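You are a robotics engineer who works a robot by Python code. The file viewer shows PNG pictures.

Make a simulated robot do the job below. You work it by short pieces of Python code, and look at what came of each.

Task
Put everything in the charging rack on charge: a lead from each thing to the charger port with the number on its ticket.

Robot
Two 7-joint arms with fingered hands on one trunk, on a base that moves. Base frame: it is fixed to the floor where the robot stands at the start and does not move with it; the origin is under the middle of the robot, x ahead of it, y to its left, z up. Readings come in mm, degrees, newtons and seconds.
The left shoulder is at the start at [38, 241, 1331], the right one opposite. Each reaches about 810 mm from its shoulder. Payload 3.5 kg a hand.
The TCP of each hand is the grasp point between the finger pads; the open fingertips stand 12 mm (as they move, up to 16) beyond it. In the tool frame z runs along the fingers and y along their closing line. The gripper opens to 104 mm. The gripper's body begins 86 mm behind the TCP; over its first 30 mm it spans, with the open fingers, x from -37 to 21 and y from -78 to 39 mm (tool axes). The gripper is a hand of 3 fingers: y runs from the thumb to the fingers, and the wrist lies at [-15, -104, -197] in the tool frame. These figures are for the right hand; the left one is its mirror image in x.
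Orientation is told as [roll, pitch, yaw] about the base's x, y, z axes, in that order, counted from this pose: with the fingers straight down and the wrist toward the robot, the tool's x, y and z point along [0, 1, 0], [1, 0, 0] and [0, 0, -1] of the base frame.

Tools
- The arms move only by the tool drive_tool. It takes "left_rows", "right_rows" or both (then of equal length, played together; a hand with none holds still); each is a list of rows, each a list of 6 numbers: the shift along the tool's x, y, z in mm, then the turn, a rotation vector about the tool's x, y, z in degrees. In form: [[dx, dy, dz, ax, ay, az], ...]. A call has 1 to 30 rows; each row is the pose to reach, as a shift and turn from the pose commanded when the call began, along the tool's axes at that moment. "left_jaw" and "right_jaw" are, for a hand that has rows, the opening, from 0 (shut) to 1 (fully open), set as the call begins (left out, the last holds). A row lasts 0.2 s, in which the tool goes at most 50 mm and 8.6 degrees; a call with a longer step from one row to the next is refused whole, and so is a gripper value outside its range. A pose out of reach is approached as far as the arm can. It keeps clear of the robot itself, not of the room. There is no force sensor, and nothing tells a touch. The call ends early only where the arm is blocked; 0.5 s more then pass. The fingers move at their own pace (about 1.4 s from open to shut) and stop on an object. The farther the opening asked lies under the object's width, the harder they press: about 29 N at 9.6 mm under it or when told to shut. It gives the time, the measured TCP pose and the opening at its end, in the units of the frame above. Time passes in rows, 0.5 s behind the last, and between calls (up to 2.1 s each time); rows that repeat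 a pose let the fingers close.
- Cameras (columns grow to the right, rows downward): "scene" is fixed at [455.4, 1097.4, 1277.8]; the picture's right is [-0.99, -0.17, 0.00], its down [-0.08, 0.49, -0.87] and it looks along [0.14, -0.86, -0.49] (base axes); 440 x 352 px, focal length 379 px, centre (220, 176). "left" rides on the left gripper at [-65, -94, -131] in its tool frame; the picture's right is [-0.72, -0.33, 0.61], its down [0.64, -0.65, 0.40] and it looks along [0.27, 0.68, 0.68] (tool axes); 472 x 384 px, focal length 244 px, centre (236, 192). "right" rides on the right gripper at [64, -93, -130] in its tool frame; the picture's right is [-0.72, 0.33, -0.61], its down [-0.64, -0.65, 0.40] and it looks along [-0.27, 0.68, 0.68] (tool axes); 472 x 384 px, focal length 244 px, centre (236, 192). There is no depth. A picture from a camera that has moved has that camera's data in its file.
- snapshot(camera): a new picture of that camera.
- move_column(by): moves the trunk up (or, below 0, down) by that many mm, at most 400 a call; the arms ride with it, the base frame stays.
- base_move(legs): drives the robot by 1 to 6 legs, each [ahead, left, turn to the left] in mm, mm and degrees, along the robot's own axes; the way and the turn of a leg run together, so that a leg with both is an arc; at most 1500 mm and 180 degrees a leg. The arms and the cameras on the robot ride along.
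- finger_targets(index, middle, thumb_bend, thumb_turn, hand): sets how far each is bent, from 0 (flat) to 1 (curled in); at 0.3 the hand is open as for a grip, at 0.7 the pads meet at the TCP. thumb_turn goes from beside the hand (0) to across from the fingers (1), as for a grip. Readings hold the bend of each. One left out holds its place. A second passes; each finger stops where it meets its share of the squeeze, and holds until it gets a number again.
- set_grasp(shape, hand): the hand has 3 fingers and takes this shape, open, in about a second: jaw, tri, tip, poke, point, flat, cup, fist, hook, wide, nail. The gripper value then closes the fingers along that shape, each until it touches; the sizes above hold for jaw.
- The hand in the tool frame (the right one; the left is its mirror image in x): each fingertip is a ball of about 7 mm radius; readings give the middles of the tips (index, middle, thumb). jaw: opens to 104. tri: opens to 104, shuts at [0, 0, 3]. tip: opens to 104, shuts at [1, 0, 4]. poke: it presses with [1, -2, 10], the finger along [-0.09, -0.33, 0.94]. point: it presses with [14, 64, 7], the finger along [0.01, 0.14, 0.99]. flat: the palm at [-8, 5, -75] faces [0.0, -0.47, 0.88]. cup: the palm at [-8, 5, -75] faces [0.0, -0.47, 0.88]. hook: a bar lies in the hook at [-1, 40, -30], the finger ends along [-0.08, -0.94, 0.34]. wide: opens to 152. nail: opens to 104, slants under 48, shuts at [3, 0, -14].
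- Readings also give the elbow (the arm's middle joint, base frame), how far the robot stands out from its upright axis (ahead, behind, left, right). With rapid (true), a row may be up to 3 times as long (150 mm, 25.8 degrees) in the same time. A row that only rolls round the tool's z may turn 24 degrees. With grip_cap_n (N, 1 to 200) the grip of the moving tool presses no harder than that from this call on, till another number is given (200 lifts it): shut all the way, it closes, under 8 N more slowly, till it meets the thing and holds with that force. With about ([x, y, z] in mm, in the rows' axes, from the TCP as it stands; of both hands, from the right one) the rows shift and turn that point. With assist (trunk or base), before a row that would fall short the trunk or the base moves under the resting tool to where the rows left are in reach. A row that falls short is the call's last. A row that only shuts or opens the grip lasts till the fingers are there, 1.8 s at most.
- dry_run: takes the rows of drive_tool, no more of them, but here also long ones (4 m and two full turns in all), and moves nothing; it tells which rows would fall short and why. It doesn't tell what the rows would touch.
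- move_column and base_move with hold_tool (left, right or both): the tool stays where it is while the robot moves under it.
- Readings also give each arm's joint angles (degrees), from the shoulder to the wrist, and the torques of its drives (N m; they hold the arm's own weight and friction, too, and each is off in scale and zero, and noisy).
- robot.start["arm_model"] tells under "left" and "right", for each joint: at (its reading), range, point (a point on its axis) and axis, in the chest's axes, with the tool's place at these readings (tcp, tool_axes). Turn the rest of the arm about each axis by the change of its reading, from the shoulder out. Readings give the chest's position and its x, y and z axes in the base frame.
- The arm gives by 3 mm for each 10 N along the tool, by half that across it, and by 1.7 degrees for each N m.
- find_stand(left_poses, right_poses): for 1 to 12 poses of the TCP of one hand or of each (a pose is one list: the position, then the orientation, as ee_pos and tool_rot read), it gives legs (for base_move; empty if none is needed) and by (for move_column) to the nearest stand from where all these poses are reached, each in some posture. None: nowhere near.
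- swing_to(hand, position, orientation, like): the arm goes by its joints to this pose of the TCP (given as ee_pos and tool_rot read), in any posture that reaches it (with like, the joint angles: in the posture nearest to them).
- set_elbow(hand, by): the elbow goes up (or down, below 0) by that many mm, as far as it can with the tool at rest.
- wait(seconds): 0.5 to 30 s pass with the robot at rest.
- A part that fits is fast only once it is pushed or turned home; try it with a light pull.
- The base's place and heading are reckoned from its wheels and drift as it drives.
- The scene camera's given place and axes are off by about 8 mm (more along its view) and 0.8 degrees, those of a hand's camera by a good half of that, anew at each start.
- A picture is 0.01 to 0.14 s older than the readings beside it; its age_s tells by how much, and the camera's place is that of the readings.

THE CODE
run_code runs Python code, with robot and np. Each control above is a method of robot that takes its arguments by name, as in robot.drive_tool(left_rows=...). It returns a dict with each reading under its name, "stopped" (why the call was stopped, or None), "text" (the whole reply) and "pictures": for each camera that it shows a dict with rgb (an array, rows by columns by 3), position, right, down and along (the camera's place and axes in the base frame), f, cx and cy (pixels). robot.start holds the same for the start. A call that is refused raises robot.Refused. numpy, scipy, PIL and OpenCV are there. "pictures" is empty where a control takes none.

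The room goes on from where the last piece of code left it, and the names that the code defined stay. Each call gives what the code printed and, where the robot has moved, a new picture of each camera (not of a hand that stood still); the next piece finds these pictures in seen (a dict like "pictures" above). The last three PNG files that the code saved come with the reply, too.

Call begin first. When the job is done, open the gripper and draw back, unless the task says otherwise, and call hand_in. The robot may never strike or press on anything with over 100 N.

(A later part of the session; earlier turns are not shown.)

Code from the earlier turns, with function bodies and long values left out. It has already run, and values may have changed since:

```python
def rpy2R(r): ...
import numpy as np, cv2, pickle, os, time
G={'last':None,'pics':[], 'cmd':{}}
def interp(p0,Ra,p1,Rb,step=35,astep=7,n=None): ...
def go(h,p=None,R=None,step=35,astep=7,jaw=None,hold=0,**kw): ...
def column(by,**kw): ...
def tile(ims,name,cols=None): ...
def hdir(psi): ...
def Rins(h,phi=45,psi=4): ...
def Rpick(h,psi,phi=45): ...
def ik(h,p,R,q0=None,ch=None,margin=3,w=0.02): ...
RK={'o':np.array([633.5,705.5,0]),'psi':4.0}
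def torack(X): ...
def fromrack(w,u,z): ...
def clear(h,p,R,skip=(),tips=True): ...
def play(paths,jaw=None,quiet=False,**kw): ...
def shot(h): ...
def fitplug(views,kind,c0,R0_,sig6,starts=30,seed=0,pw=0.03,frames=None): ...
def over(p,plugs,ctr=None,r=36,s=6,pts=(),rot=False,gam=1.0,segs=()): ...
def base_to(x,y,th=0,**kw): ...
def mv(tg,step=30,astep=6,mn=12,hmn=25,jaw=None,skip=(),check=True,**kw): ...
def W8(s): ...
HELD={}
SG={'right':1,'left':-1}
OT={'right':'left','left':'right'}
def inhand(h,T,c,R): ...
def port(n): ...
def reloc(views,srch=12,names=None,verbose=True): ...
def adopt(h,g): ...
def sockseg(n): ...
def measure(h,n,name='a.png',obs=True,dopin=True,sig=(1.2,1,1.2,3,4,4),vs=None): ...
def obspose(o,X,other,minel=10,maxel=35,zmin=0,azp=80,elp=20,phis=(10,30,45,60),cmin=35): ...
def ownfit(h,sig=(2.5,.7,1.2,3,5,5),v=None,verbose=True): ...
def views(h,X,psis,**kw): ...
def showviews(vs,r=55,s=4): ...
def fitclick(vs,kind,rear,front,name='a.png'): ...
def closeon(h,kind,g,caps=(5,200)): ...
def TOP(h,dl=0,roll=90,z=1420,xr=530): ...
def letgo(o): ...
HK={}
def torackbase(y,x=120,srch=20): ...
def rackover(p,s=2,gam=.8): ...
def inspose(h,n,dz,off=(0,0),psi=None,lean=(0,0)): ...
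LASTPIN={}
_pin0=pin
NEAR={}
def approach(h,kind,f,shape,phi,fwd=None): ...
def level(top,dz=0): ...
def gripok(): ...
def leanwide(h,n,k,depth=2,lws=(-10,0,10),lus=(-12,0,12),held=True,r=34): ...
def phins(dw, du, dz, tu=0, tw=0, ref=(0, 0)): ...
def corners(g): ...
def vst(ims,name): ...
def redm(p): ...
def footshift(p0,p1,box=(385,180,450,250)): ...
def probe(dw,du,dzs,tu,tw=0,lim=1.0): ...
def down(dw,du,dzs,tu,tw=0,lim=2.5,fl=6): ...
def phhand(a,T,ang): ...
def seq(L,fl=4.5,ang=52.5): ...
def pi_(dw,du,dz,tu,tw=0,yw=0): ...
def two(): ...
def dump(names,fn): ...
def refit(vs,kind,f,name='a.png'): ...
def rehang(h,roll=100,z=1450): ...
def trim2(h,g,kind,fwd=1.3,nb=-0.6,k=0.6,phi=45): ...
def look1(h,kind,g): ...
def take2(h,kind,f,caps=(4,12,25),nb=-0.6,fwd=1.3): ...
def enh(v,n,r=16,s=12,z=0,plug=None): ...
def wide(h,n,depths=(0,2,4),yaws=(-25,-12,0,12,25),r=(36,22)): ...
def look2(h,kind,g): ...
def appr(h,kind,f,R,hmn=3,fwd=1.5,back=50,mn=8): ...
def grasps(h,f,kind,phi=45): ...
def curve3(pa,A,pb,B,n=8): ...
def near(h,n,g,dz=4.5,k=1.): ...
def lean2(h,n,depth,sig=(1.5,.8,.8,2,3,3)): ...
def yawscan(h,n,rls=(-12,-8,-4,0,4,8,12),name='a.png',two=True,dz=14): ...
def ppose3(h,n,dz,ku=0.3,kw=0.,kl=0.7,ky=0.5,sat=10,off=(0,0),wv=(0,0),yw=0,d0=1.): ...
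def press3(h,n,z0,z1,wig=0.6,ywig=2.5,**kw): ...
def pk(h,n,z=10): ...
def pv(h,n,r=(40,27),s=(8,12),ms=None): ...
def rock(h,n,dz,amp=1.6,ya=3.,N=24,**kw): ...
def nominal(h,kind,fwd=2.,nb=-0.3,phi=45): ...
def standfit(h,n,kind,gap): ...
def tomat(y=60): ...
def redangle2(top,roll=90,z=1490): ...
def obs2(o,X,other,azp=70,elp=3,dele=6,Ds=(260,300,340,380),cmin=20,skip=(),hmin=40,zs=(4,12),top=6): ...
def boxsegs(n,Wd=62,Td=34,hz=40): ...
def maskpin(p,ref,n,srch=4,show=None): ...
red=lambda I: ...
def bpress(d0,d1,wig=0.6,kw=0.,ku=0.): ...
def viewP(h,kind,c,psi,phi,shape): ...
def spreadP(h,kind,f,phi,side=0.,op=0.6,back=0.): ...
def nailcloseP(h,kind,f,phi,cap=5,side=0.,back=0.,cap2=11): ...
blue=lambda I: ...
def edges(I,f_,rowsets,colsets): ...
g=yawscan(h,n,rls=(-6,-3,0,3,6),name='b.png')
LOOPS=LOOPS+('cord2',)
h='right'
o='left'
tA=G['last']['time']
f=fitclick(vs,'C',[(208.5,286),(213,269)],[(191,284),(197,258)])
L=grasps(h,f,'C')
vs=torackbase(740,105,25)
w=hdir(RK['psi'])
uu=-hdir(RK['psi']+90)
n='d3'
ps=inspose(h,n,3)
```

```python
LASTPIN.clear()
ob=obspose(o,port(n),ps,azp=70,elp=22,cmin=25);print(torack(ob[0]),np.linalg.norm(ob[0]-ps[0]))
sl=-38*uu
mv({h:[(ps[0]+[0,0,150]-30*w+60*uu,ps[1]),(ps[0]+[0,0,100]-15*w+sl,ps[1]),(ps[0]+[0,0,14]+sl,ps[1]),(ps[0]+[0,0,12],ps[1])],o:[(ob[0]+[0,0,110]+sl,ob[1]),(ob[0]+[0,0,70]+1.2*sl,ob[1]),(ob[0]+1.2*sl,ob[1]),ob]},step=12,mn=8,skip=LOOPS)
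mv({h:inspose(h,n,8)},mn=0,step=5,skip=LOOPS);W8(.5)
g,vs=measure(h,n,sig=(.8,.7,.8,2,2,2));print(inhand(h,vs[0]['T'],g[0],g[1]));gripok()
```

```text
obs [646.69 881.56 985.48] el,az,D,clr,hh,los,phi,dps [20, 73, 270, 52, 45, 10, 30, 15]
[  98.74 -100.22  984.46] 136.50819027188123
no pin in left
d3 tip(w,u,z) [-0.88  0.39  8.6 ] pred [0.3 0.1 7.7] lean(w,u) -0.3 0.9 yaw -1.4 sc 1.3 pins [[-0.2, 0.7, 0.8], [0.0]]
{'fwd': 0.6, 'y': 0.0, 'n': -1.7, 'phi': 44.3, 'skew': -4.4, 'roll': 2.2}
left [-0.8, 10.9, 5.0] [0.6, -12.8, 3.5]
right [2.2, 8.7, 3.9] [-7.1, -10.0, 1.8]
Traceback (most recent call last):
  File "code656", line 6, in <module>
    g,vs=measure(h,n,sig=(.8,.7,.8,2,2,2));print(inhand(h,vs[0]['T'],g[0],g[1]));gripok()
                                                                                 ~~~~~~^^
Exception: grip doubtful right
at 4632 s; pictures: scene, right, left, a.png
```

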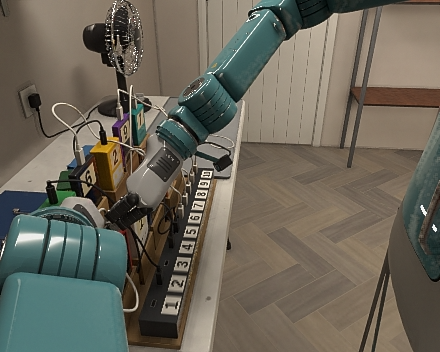

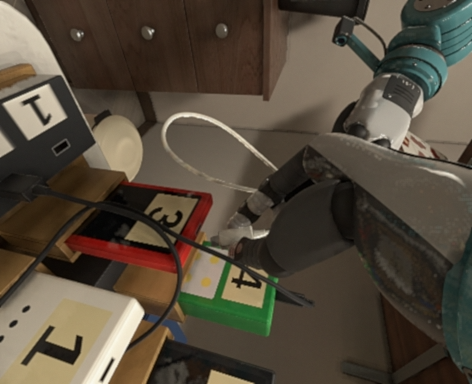

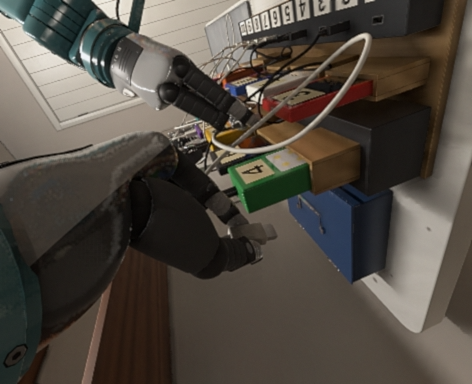

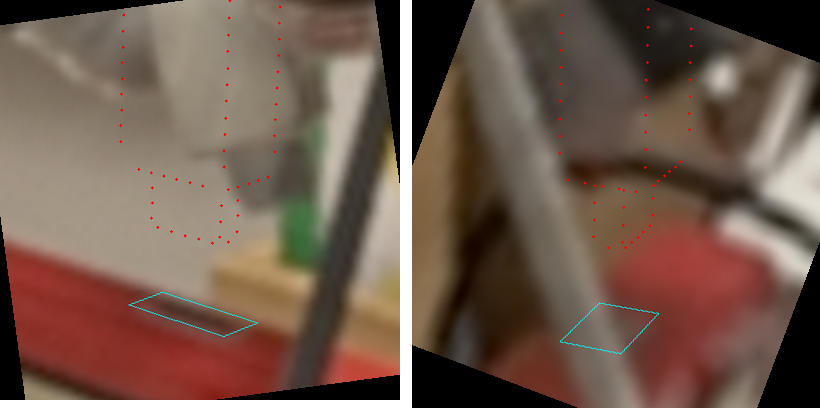

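```python
pr0=G['cmd']['right'][0];pl0=G['cmd']['left'][0]
mv({'right':[(pr0+[0,0,12]-25*uu,None),(pr0+[0,0,90]-30*uu-25*w,None),(fromrack(-40,110,1090),Rins('right',45,4))],'left':[(pl0+[0,0,20]-45*uu,None),(pl0+[0,0,90]-70*uu-30*w,None),(fromrack(20,-170,1110),Rins('left',45,4))]},step=14,mn=0,skip=LOOPS)
base_to(55,760);column(70)
print(G['last']['right_fingertips'][0::2],G['last']['left_fingertips'][0::2],G['last']['time']-tA)
a_=shot('left');b_=shot('right');tile([rackover(a_),rackover(b_)],'a.png')
```

```text
[[1.8, 8.4, 4.1], [-8.4, -10.3, 1.8]] [[-0.8, 10.9, 5.0], [0.6, -12.8, 3.5]] 83.39999999999964
at 4640 s; pictures: scene, right, left, a.png
```

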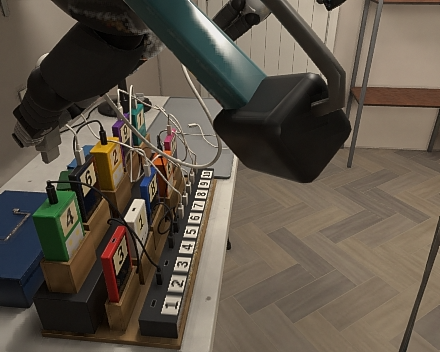

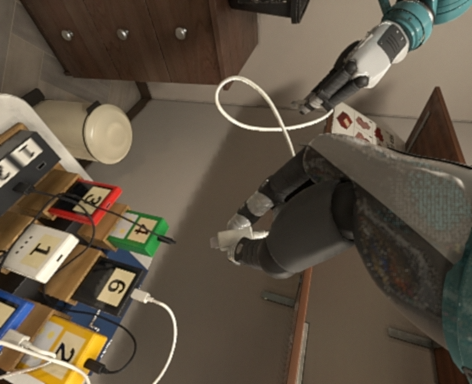

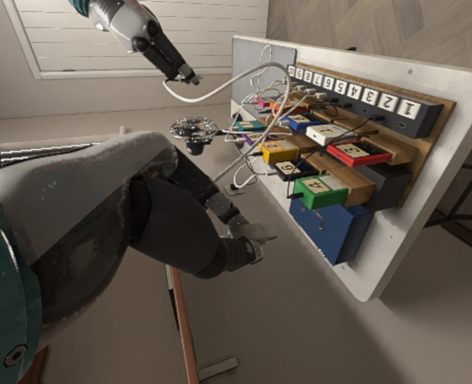

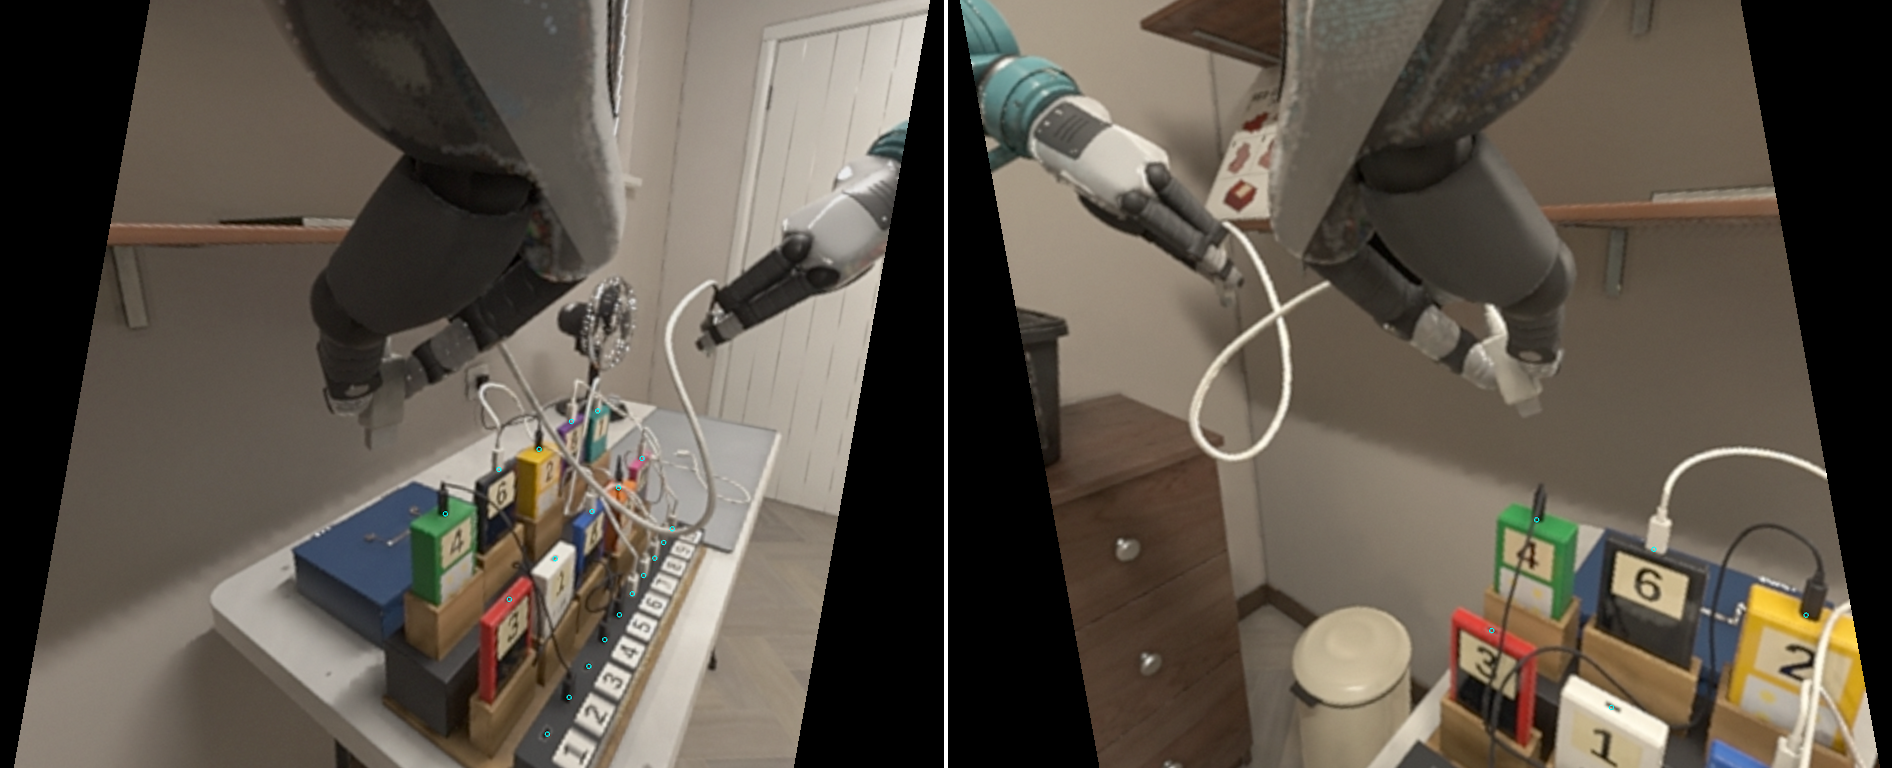

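```python
def redangle2(top,roll=110,z=1560):
    h_=top;o_=OT[top];s=SG[h_];Y=np.array([0,1.,0]);Z=np.array([0,0,1.]);T=TOP(h_,0,roll,z);c0=T[0]*[1,1,0]
    mv({h_:[(c0-s*150*Y+(z-330)*Z,Rpick(h_,s*150,45)),(c0-s*150*Y+(z-220)*Z,Rpick(h_,s*100,45)),(c0-s*80*Y+(z-90)*Z,rpy2R([s*85,0,0])),T],
        o_:[(c0+s*150*Y+[-40,0,z-440],None),(c0+s*130*Y+[-30,0,z-450],None),(c0+s*70*Y+[-20,0,z-470],Rins(o_,30,0)),(c0+s*15*Y+[-10,0,z-490],Rins(o_,15,0))]},step=20,skip=LOOPS)
    letgo(o_);W8(5);so=SG[o_]
    vs=views(o_,T[0]-[0,0,512],(so*35,-so*30),up_=55);showviews(vs,r=50,s=5);return vs
vs=redangle2('left');print(G['last']['left_fingertips'][0::2])
```

```text
[[-0.8, 10.9, 5.0], [0.6, -12.8, 3.5]]
at 4670 s; pictures: scene, right, left, a.png
```

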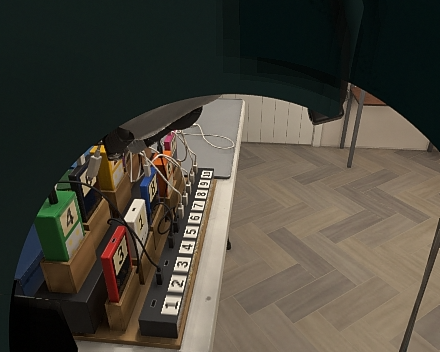

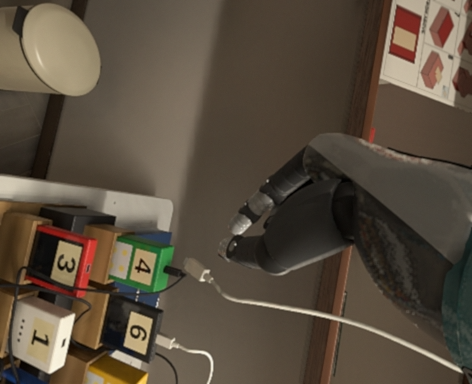

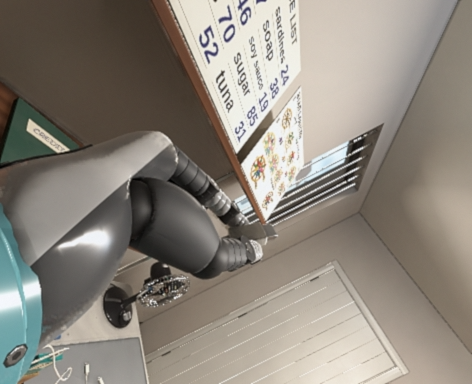

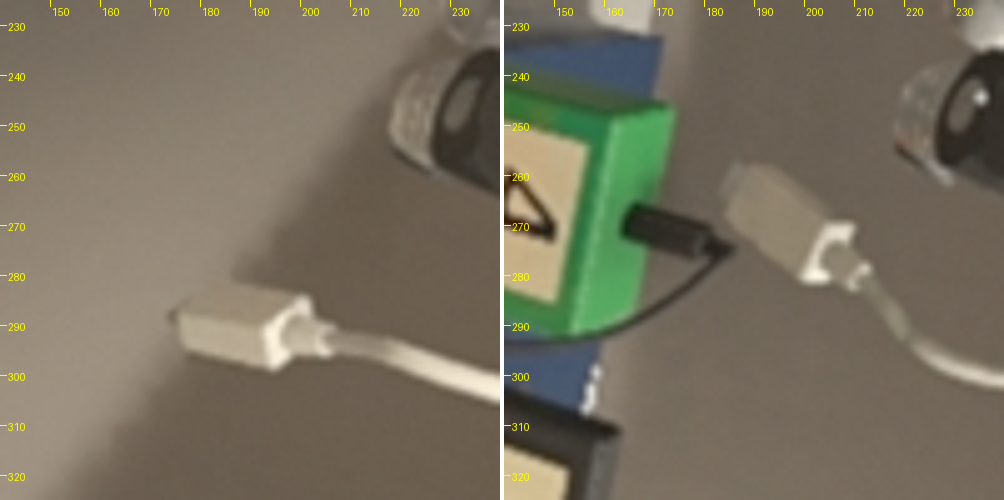

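```python
f=fitclick(vs,'C',[(198,291.5),(205,275.5)],[(181,288),(189,263.5)],name='b.png')
L=grasps(h,f,'C');k_=int(np.argmin([ik(h,f[0],R,margin=3)[1] for R in L]))
HK[h]='C';NEAR[h]=L[k_]
g,I=approach(h,'C',f,'tip',45);trim2(h,g,'C',1.5,0.0);g,I1=look1(h,'C',g);trim2(h,g,'C',1.5,0.0,k=.6)
W8(1);a=shot(h);g=fitplug([a],'C',g[0],g[1],[1.2,1.2,1.0,3,2,2],20);print('seen',inhand(h,a['T'],g[0],g[1]),g[2],G['last'][h+'_fingertips'][0::2])
tile([I,I1,over(a,[('C',g[0],g[1])],r=28,s=10,gam=.7)],'a.png')
```

```text
C L 24.5 [0.13, 0.13] [0.46, 0.45] c [ 607.73  795.76 1050.07] axis [ 0.28  0.28 -0.92] az 3 [2.38, 2.21, 1.9, 1.88, 1.98, 2.32] 2.4
1 [-26.  15. -82.] z [-0.47  0.16 -0.87] ik 67.9 1 clr (86.3, 'back', 11) hh 194
-1 [-64. -15.  98.] z [ 0.87  0.23 -0.43] ik 0.2 49 clr (85.8, 'back', 13) hh 339
pred {'fwd': 1.9, 'y': 0.5, 'n': -0.0, 'phi': 45.0, 'skew': -0.1, 'roll': 0.0} 
seen {'fwd': 0.5, 'y': 0.8, 'n': -1.1, 'phi': 45.3, 'skew': 0.0, 'roll': -1.2} 2.6
seen {'fwd': 1.4, 'y': -0.6, 'n': -0.3, 'phi': 45.2, 'skew': 0.5, 'roll': -0.6} 2.67
seen {'fwd': 1.8, 'y': 0.1, 'n': -0.2, 'phi': 45.3, 'skew': 0.2, 'roll': -1.0} 2.68 [[0.4, 21.5, 3.3], [-0.7, -22.7, 3.0]]
at 4679 s; pictures: scene, right, b.png, a.png
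```

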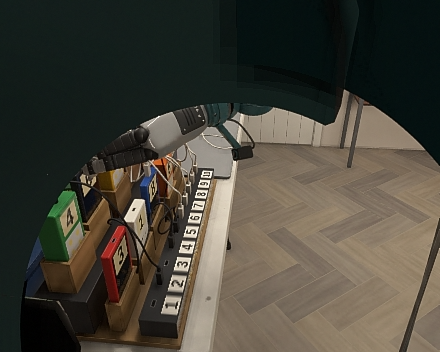

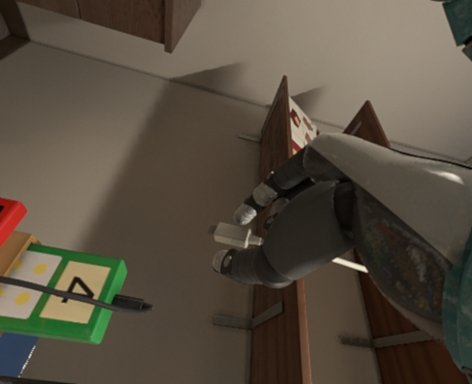

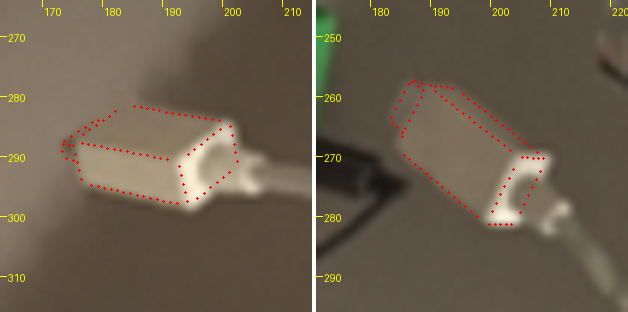

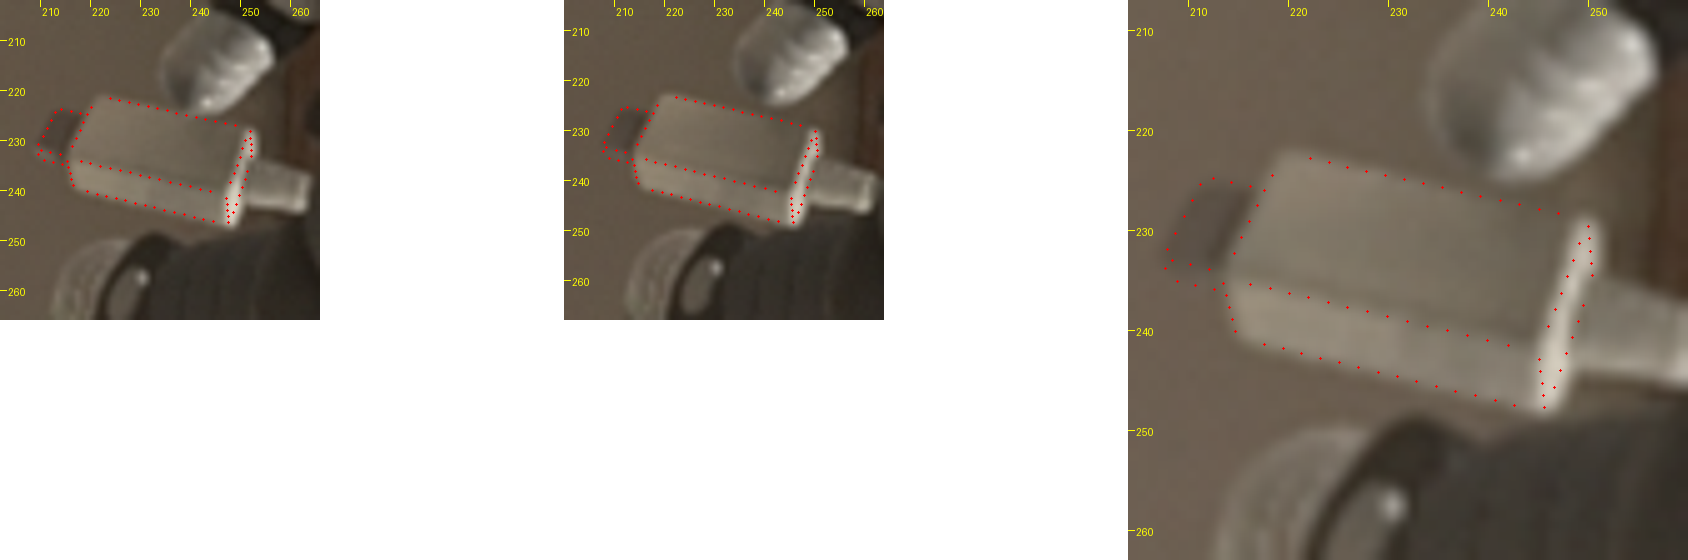

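```python
I2=closeon(h,'C',g,(4,12,25));gripok();I2.save('b.png');tC=G['last']['time']
level('left',dz=110);column(-70);gripok()
base_to(105,740,hold_tool='both')
vs=[shot('left'),shot('right')];reloc(vs,20);print(RK);w=hdir(RK['psi']); uu=-hdir(RK['psi']+90);gripok()
tile([rackover(v) for v in vs],'a.png');print(G['last']['chest position'],[torack(G['cmd'][q][0]) for q in ('left','right')])
```

```text
right {'fwd': 3.7, 'y': -1.2, 'n': 2.7, 'phi': 44.9, 'skew': -1.7, 'roll': -0.4} 1.78
3.0 [[1.0, 8.5, 5.3], [-9.3, -3.6, -58.3], [-0.3, -13.2, 3.1]]
left [-0.8, 10.9, 5.0] [0.6, -12.8, 3.5]
right [1.0, 8.5, 5.3] [-0.3, -13.2, 3.1]
left [-0.5, 10.1, 4.0] [0.6, -12.8, 3.5]
right [1.0, 8.5, 5.3] [0.9, -13.0, 3.1]
reloc n 8 shift [ 0.27  0.88  0.05 -1.66] err med/max 0.19 0.47
reloc n 8 shift [-0.    0.    0.01  0.01] err med/max 0.2 0.45
{'o': array([571.68, 763.56,  -0.63]), 'psi': np.float64(12.303027103843055)}
left [-0.5, 10.1, 4.0] [0.6, -12.8, 3.5]
right [1.0, 8.5, 5.3] [0.9, -13.0, 3.1]
[131.1, 740.4, 1283.6] [array([  41.15, -133.65, 1109.13]), array([ -17.64,  141.55, 1110.53])]
at 4696 s; pictures: scene, right, left, b.png, a.png
```

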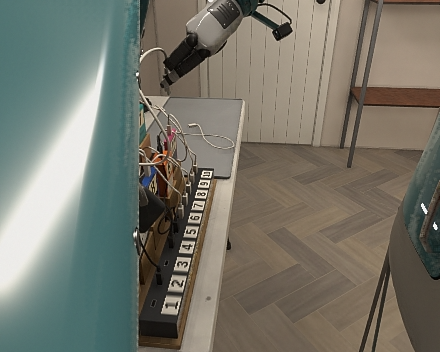

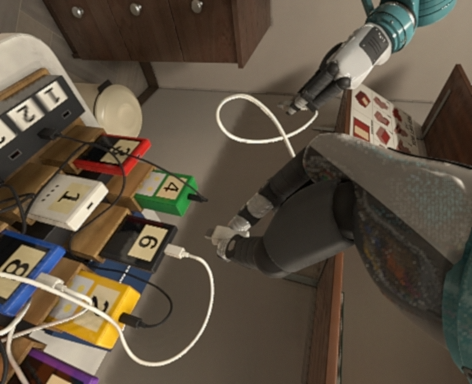

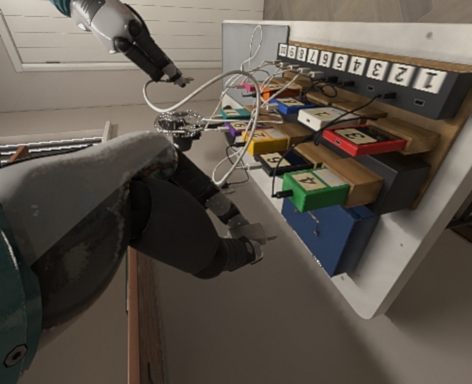

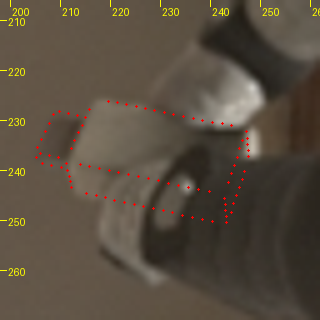

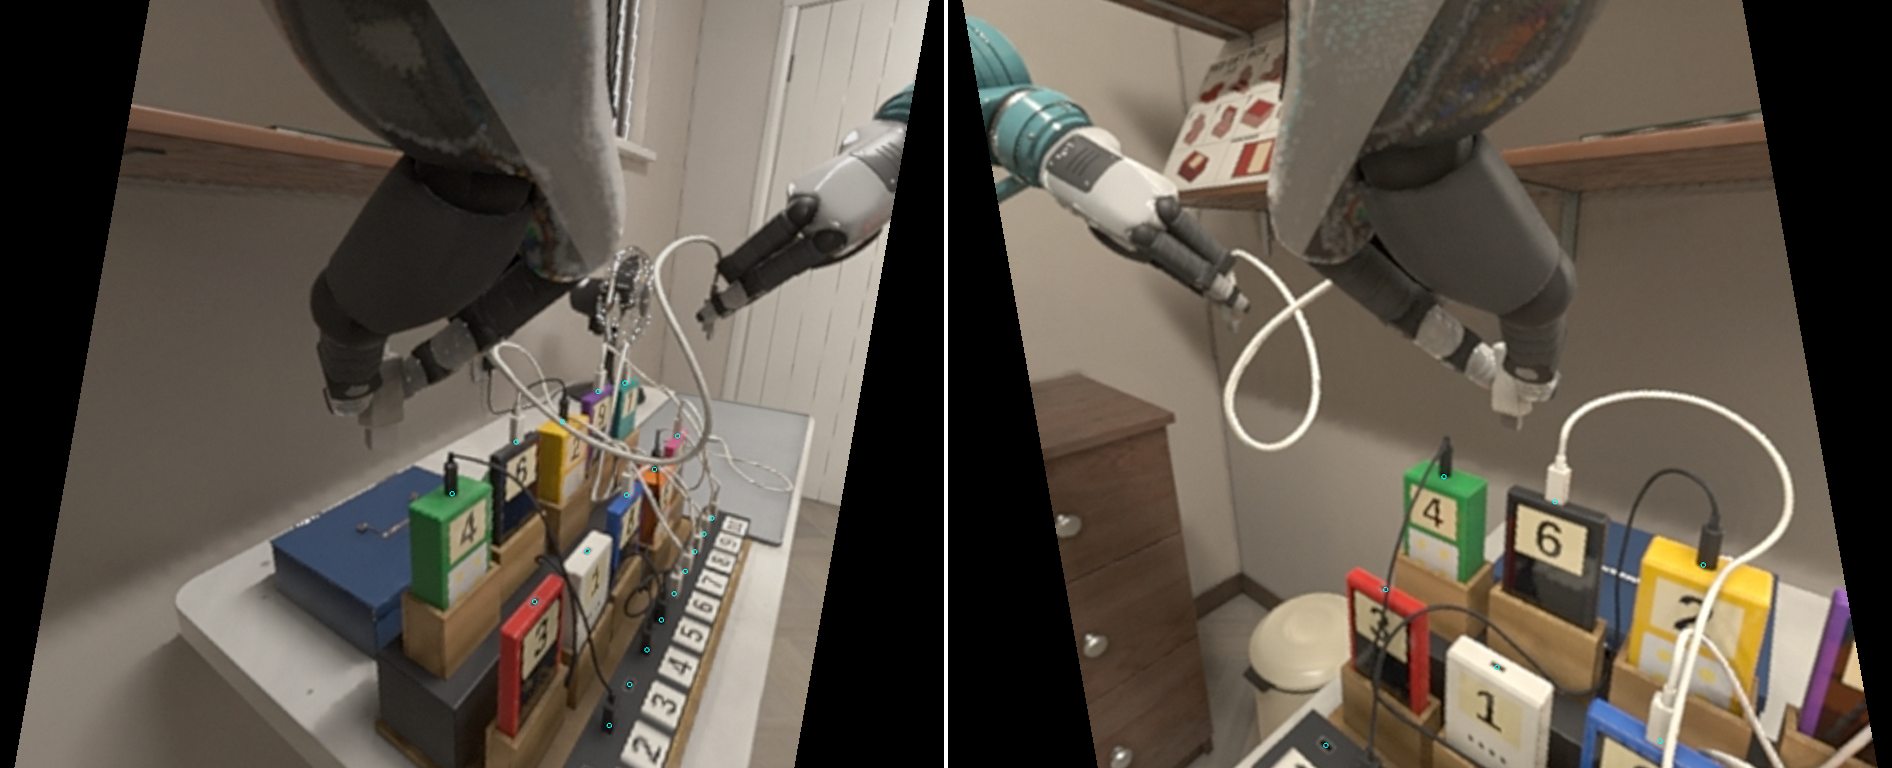

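```python
v=ownfit(h,(1.2,.5,1.2,2,2,3));print(HELD[h][1])
LASTPIN.clear();ps=inspose(h,n,3)
OB=obs2(o,port(n),ps,azp=68,elp=18,dele=8,Ds=(300,340),skip=LOOPS,hmin=85,top=8)
```

```text
right {'fwd': 4.1, 'y': -1.2, 'n': 3.0, 'phi': 44.5, 'skew': -0.8, 'roll': -0.5} 2.22
[ 1.3  -1.21  8.58]
obs [  56. -158. 1001.] cam [ -64. -292. 1013.] el,az,D,clr,hh,phi,dps,uv [19, 69, 340, 123, 89, 30, 15, 200, 130]
obs [  49. -158. 1036.] cam [ -69. -292. 1008.] el,az,D,clr,hh,phi,dps,uv [18, 68, 340, 136, 96, 15, 15, 170, 100]
obs [  66. -179.  915.] cam [ -80. -243. 1000.] el,az,D,clr,hh,phi,dps,uv [19, 62, 300, 104, 90, 60, -15, 260, 70]
obs [  11. -134. 1031.] cam [ -68. -294. 1003.] el,az,D,clr,hh,phi,dps,uv [17, 68, 340, 139, 89, 15, 30, 140, 160]
obs [  81. -196.  986.] cam [ -70. -295.  997.] el,az,D,clr,hh,phi,dps,uv [16, 68, 340, 132, 113, 30, 0, 230, 70]
obs [ 112. -160.  962.] cam [ -30. -259. 1012.] el,az,D,clr,hh,phi,dps,uv [21, 73, 300, 82, 90, 45, 0, 230, 70]
obs [ 115. -170.  915.] cam [  -9. -269. 1000.] el,az,D,clr,hh,phi,dps,uv [19, 77, 300, 87, 100, 60, 0, 260, 70]
obs [  68. -184.  975.] cam [ -74. -283. 1025.] el,az,D,clr,hh,phi,dps,uv [21, 67, 340, 123, 101, 45, 0, 230, 100]
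at 4696 s; pictures: none, as the robot has not moved
```

```python
ob=OB[0];sl=-36*uu
mv({h:[(ps[0]+[0,0,130]-30*w+50*uu,ps[1]),(ps[0]+[0,0,85]-12*w+sl,ps[1]),(ps[0]+[0,0,14]+sl,ps[1]),(ps[0]+[0,0,12],ps[1])],o:[(ob[0]+[0,0,90]+0.3*sl,ob[1]),(ob[0]+[0,0,60]+1.6*sl,ob[1]),(ob[0]+1.4*sl,ob[1]),ob]},step=14,mn=8,skip=LOOPS)
mv({h:inspose(h,n,8)},mn=0,step=5,skip=LOOPS);W8(.5)
g,vs=measure(h,n,sig=(1.2,1,1.2,2,2,2));print(inhand(h,vs[0]['T'],g[0],g[1]));gripok()
```

```text
no pin in left
d3 tip(w,u,z) [0.13 1.39 8.11] pred [0.  0.3 7.7] lean(w,u) 1.3 2.2 yaw 1.2 sc 2.03 pins [[-0.3, 0.0, -0.3], [0.0]]
{'fwd': 3.7, 'y': -1.6, 'n': 2.5, 'phi': 45.9, 'skew': -2.9, 'roll': -1.6}
left [-0.5, 10.1, 4.0] [0.6, -12.8, 3.5]
right [1.0, 8.5, 5.3] [0.4, -12.9, 3.3]
at 4702 s; pictures: scene, right, left, a.png
```

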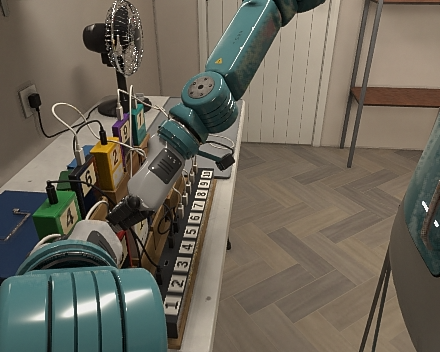

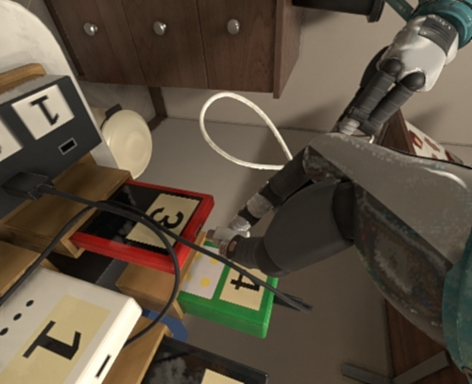

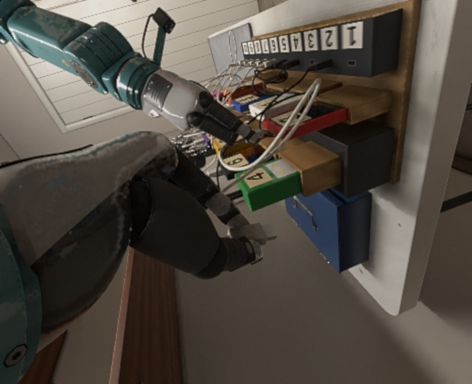

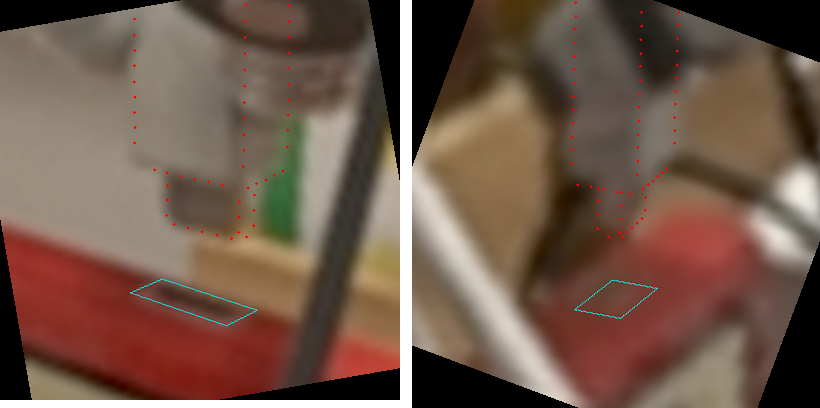

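```python
vl=vs[1]
for m in ('p1','d4','d1'):
    q=_pin0(vl,m,3);print(m,q.get('pinshift'))
tile([over(vl,[('C',g[0],g[1])],port(n)+[0,0,-12],r=42,s=11,rot=True,gam=.55,segs=sockseg(n)+boxsegs(n,72,13,60)),over(vl,[],port(n)+[0,0,-12],r=42,s=11,rot=True,gam=.55)],'a.png')
```

```text
p1 [-1.56  0.07 -0.96]
d4 [-1.17 -0.83 -0.87]
d1 [-1.18  0.83 -4.55]
at 4702 s; pictures: a.png
```

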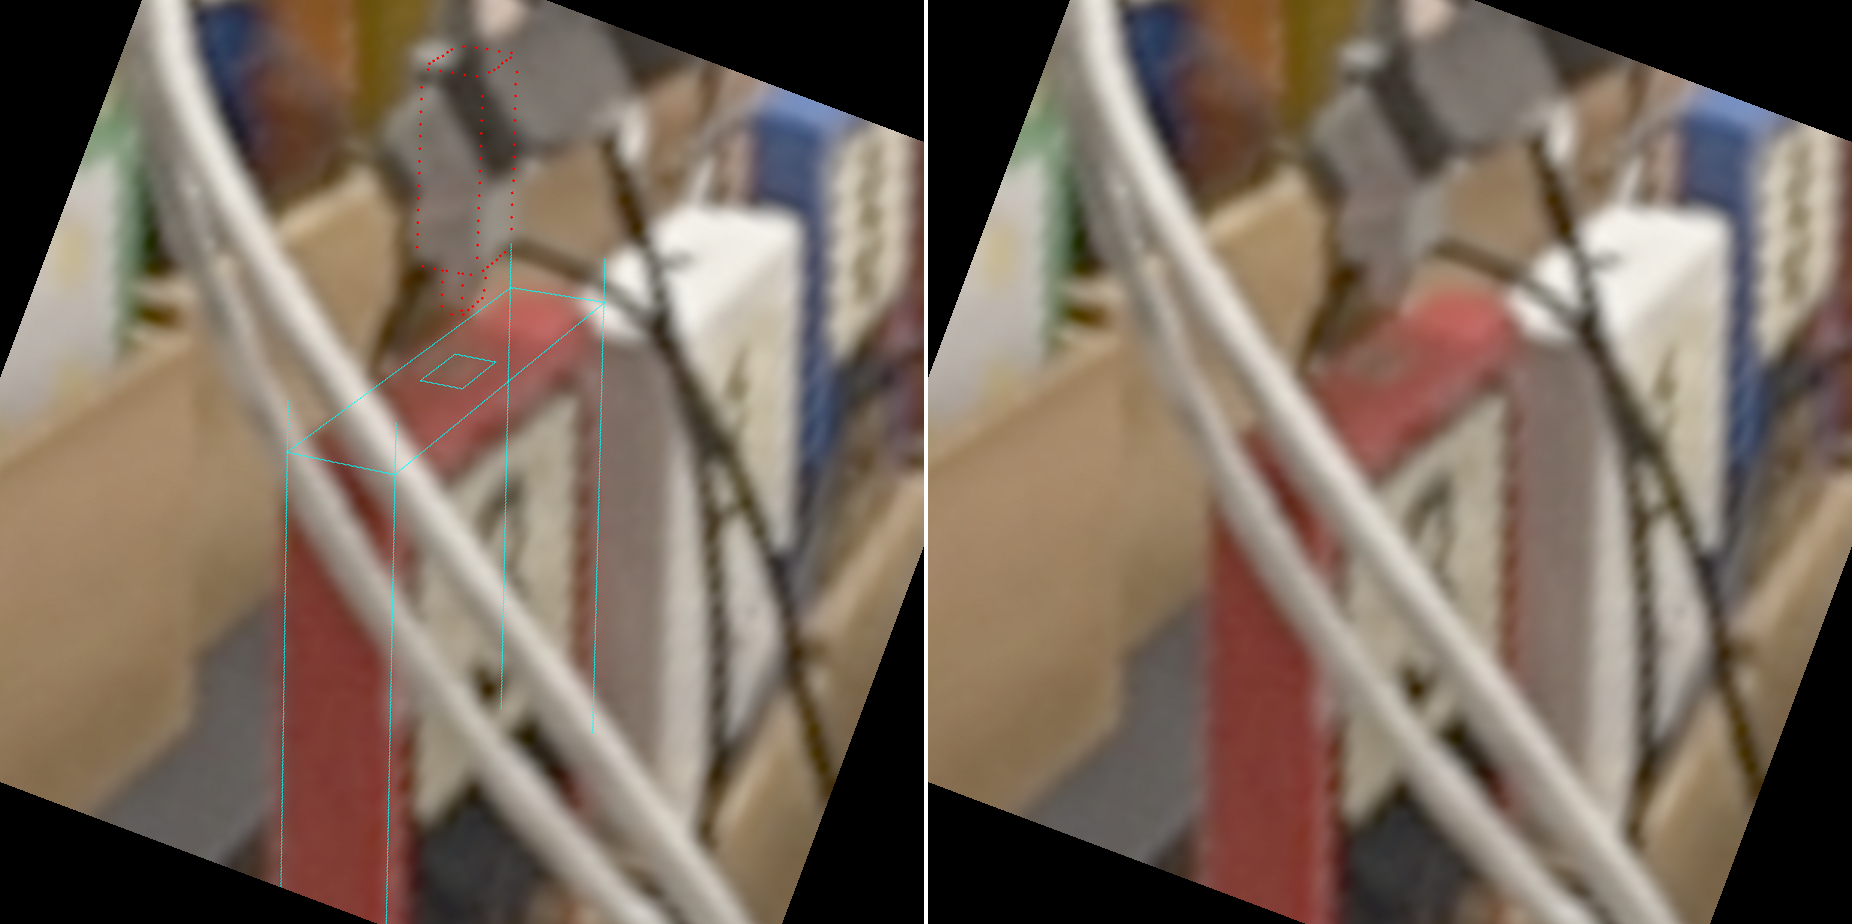

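```python
LASTPIN[('left',n)]=np.array([-0.9,-0.2,-0.8])
g,vs=measure(h,n,name=None,sig=(1.2,1,1.2,2,2,2));adopt(h,g)
go(h,*inspose(h,n,4),step=2);W8(.5)
g=yawscan(h,n)
```

```text
no pin in left
d3 tip(w,u,z) [-0.4   1.08  8.17] pred [0.  0.3 7.7] lean(w,u) -0.6 1.6 yaw 0.8 sc 2.11 pins [[-0.3, 0.0, -0.3], [-0.9, -0.2, -0.8]]
no pin in left
-12 [ 2.2 -1.6  3.1] lean 2.3 -1.6 yaw 11.8 2.18
-8 [-0.3  0.5  3.6] lean 1.6 0.2 yaw 7.8 2.16
-4 [-0.3  1.1  3.7] lean 1.5 1.3 yaw 3.8 2.18
0 [-0.4  1.4  3.6] lean 1.0 2.1 yaw -0.1 2.18
4 [-0.7  0.4  3.6] lean -0.2 0.6 yaw -4.1 2.19
8 [ 0.1 -0.1  3.4] lean 1.2 0.6 yaw -8.1 2.17
12 [0.  0.  3.4] lean 0.8 1.3 yaw -12.0 2.15
=> tip [0.1 0.3 3.5] yaw 0.5 [[1.0, 8.5, 5.3], [0.4, -12.9, 3.3]] [[-0.3, -0.1, -0.6], [-0.9, -0.2, -0.8]]
at 4704 s; pictures: scene, right, a.png
```

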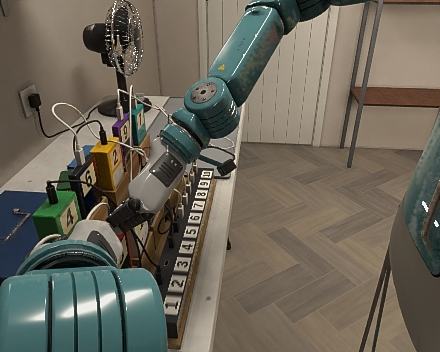

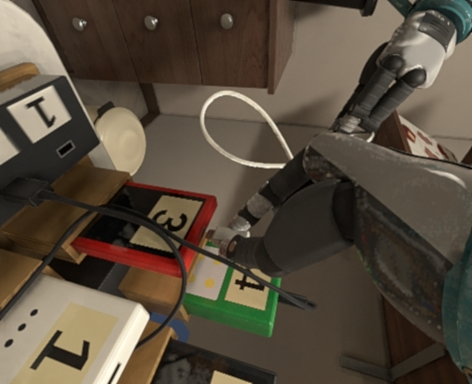

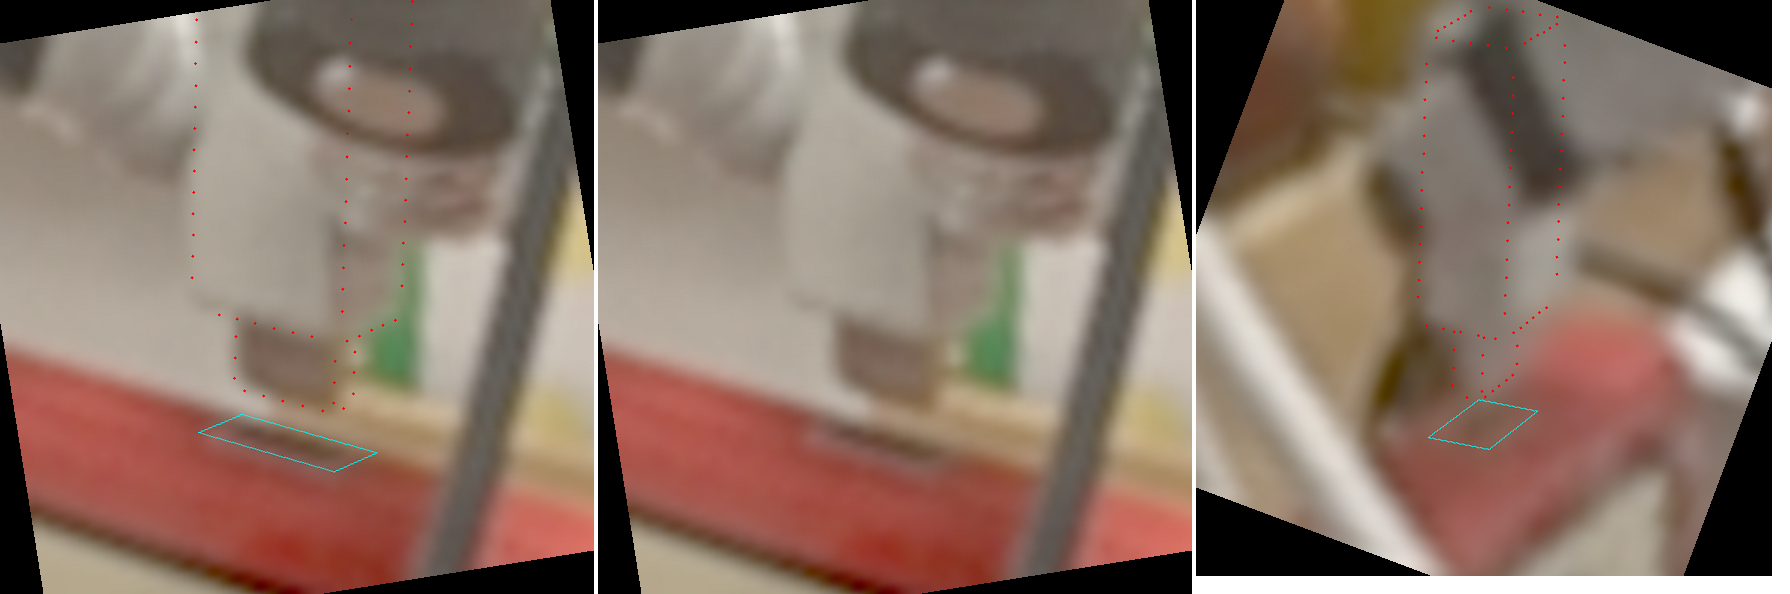

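```python
adopt(h,g)
kw0=dict(ku=0.1,kl=0.3,ky=0.1,sat=9,d0=2.,off=(0.0,-0.4))
press3(h,n,1.5,-3.5,ywig=2.5,wig=0.7,**kw0);vs=pv(h,n,r=(30,20),s=(10,15))
```

```text
dz -3.5 err [-0.2  2.   0.1] F [-2.  1.  4.] [[1.0, 8.5, 5.3], [-1.5, -12.2, 2.6]]
at 4708 s; pictures: scene, right, a.png
```

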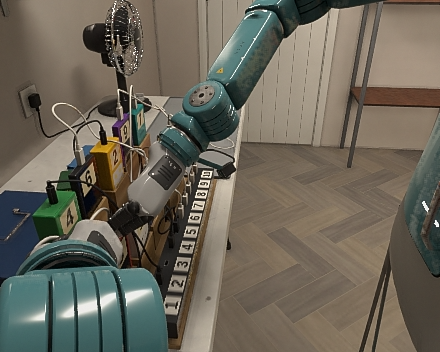

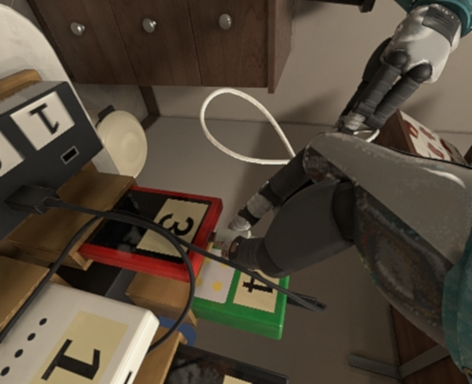

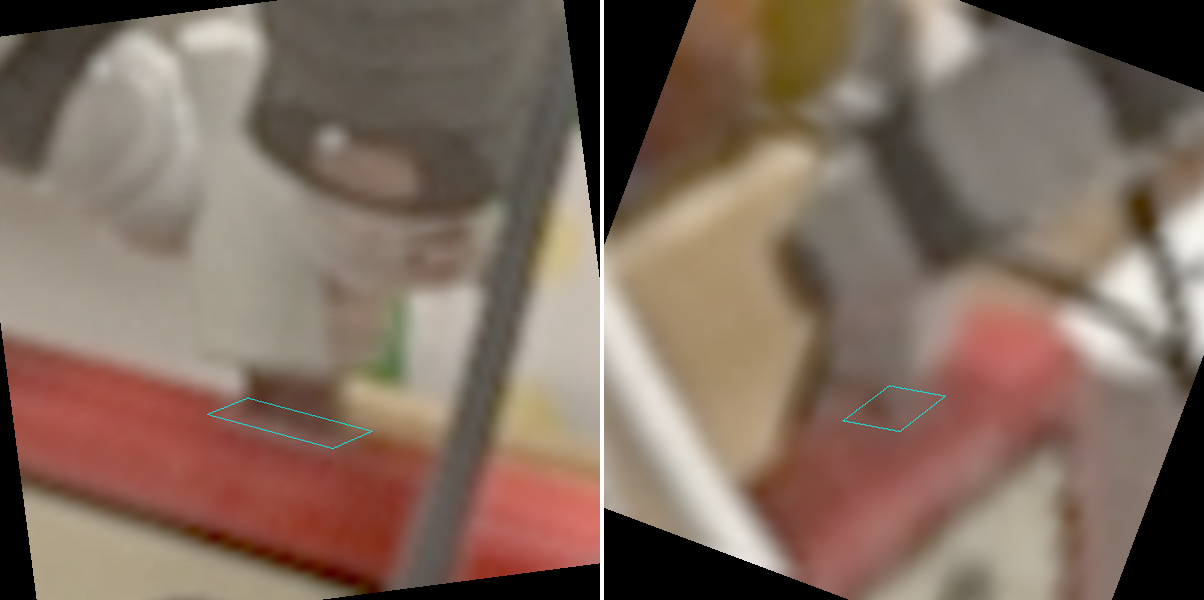

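```python
kw_=dict(ku=0.25,kl=0.7,ky=0.3,sat=9,d0=1.,off=(0.0,0.5))
go(h,*ppose3(h,n,-3.8,**kw_),step=0.7)
rock(h,n,-4.5,amp=0.9,ya=3,N=16,**kw_);vs=pv(h,n,r=(30,20),s=(10,15))
```

```text
rock -4.5 err [-0.6  0.3 -0. ] F [-0.  3.  4.] [[1.0, 8.5, 5.3], [-3.2, -12.7, 2.4]]
at 4712 s; pictures: scene, a.png
```

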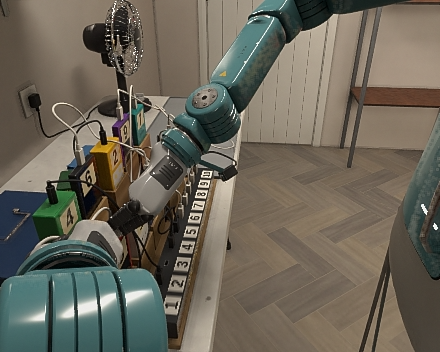

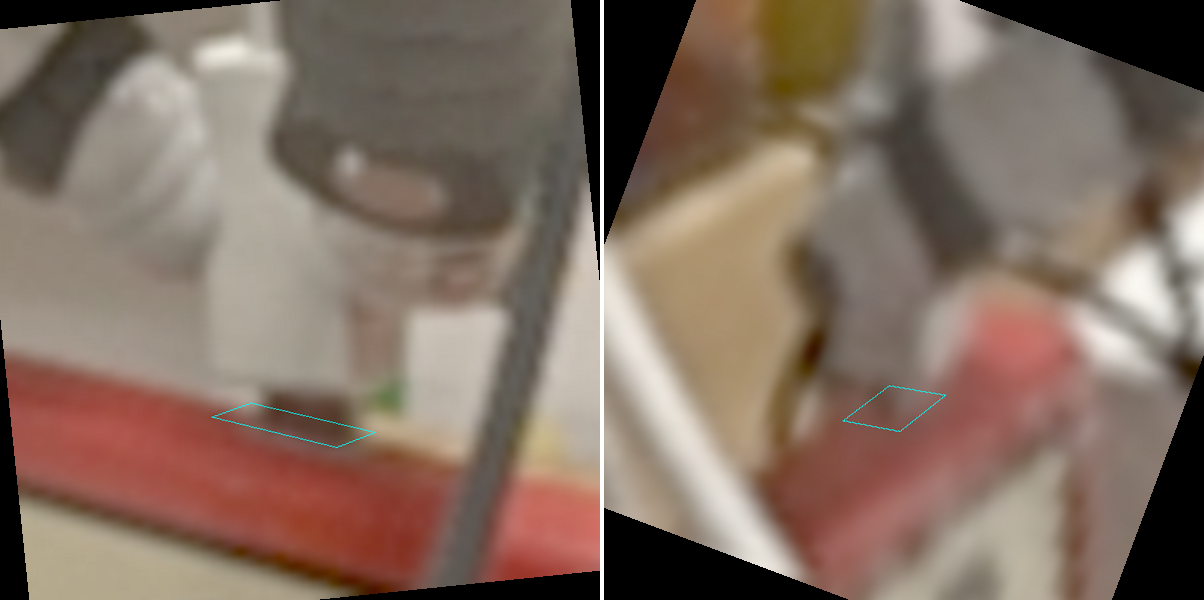

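```python
kw_=dict(ku=0.25,kl=2.0,ky=1.6,sat=4,d0=0.5,off=(-0.2,1.2))
go(h,*ppose3(h,n,-4.5,**kw_),step=0.7,astep=1.2) if 'astep' in go.__code__.co_varnames else play({h:interp(*G['cmd'][h],*ppose3(h,n,-4.5,**kw_),0.7,1.2)})
rock(h,n,-5.5,amp=0.7,ya=2.5,N=12,**kw_);vs=pv(h,n,r=(30,20),s=(10,15))
```

```text
rock -5.5 err [0.5 0.8 1.3] F [2. 3. 2.] [[1.0, 8.5, 5.3], [-3.3, -11.6, 2.0]]
at 4716 s; pictures: scene, right, a.png
```

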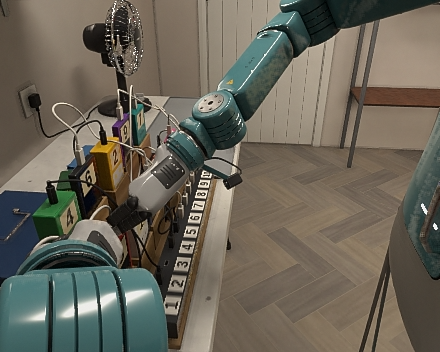

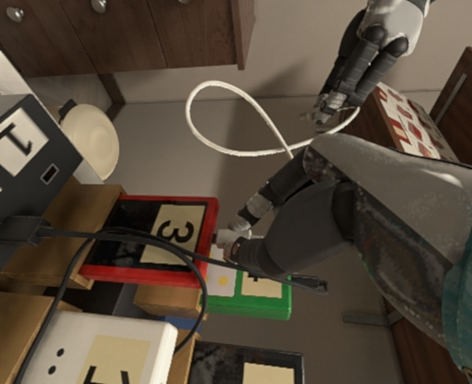

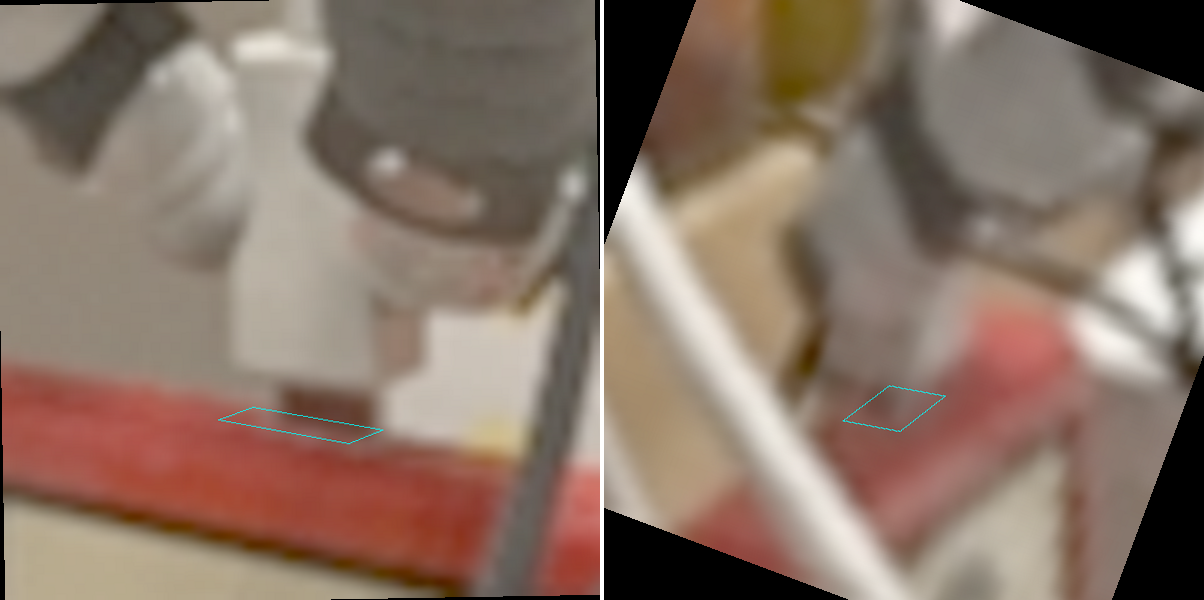

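```python
g=leanwide(h,n,'C',depth=1.5,lws=(-5,0,5),lus=(-5,0,5));print(LASTPIN)
vs=pk(h,n)
tile([over(vs[0],[],port(n)+[0,0,4],r=18,s=22,rot=True,gam=.6,segs=sockseg(n)),over(vs[1],[],port(n)+[0,0,-5],r=36,s=11,rot=True,gam=.55,segs=sockseg(n)+boxsegs(n,72,13,60))],'b.png')
```

```text
no pin in left
tip [-0.8  0.9 -1.3] ctr [ 1.   0.1 17.2] lean(w,u) -5.4 2.4 yaw -0.7 2.4 {'fwd': 0.9, 'y': 0.8, 'n': 3.9, 'phi': 41.3, 'skew': -14.2, 'roll': -6.1}
{('right', 'd3'): array([-1.42,  1.32, -0.48]), ('left', 'd3'): array([-0.9, -0.2, -0.8])}
at 4716 s; pictures: a.png, b.png
```

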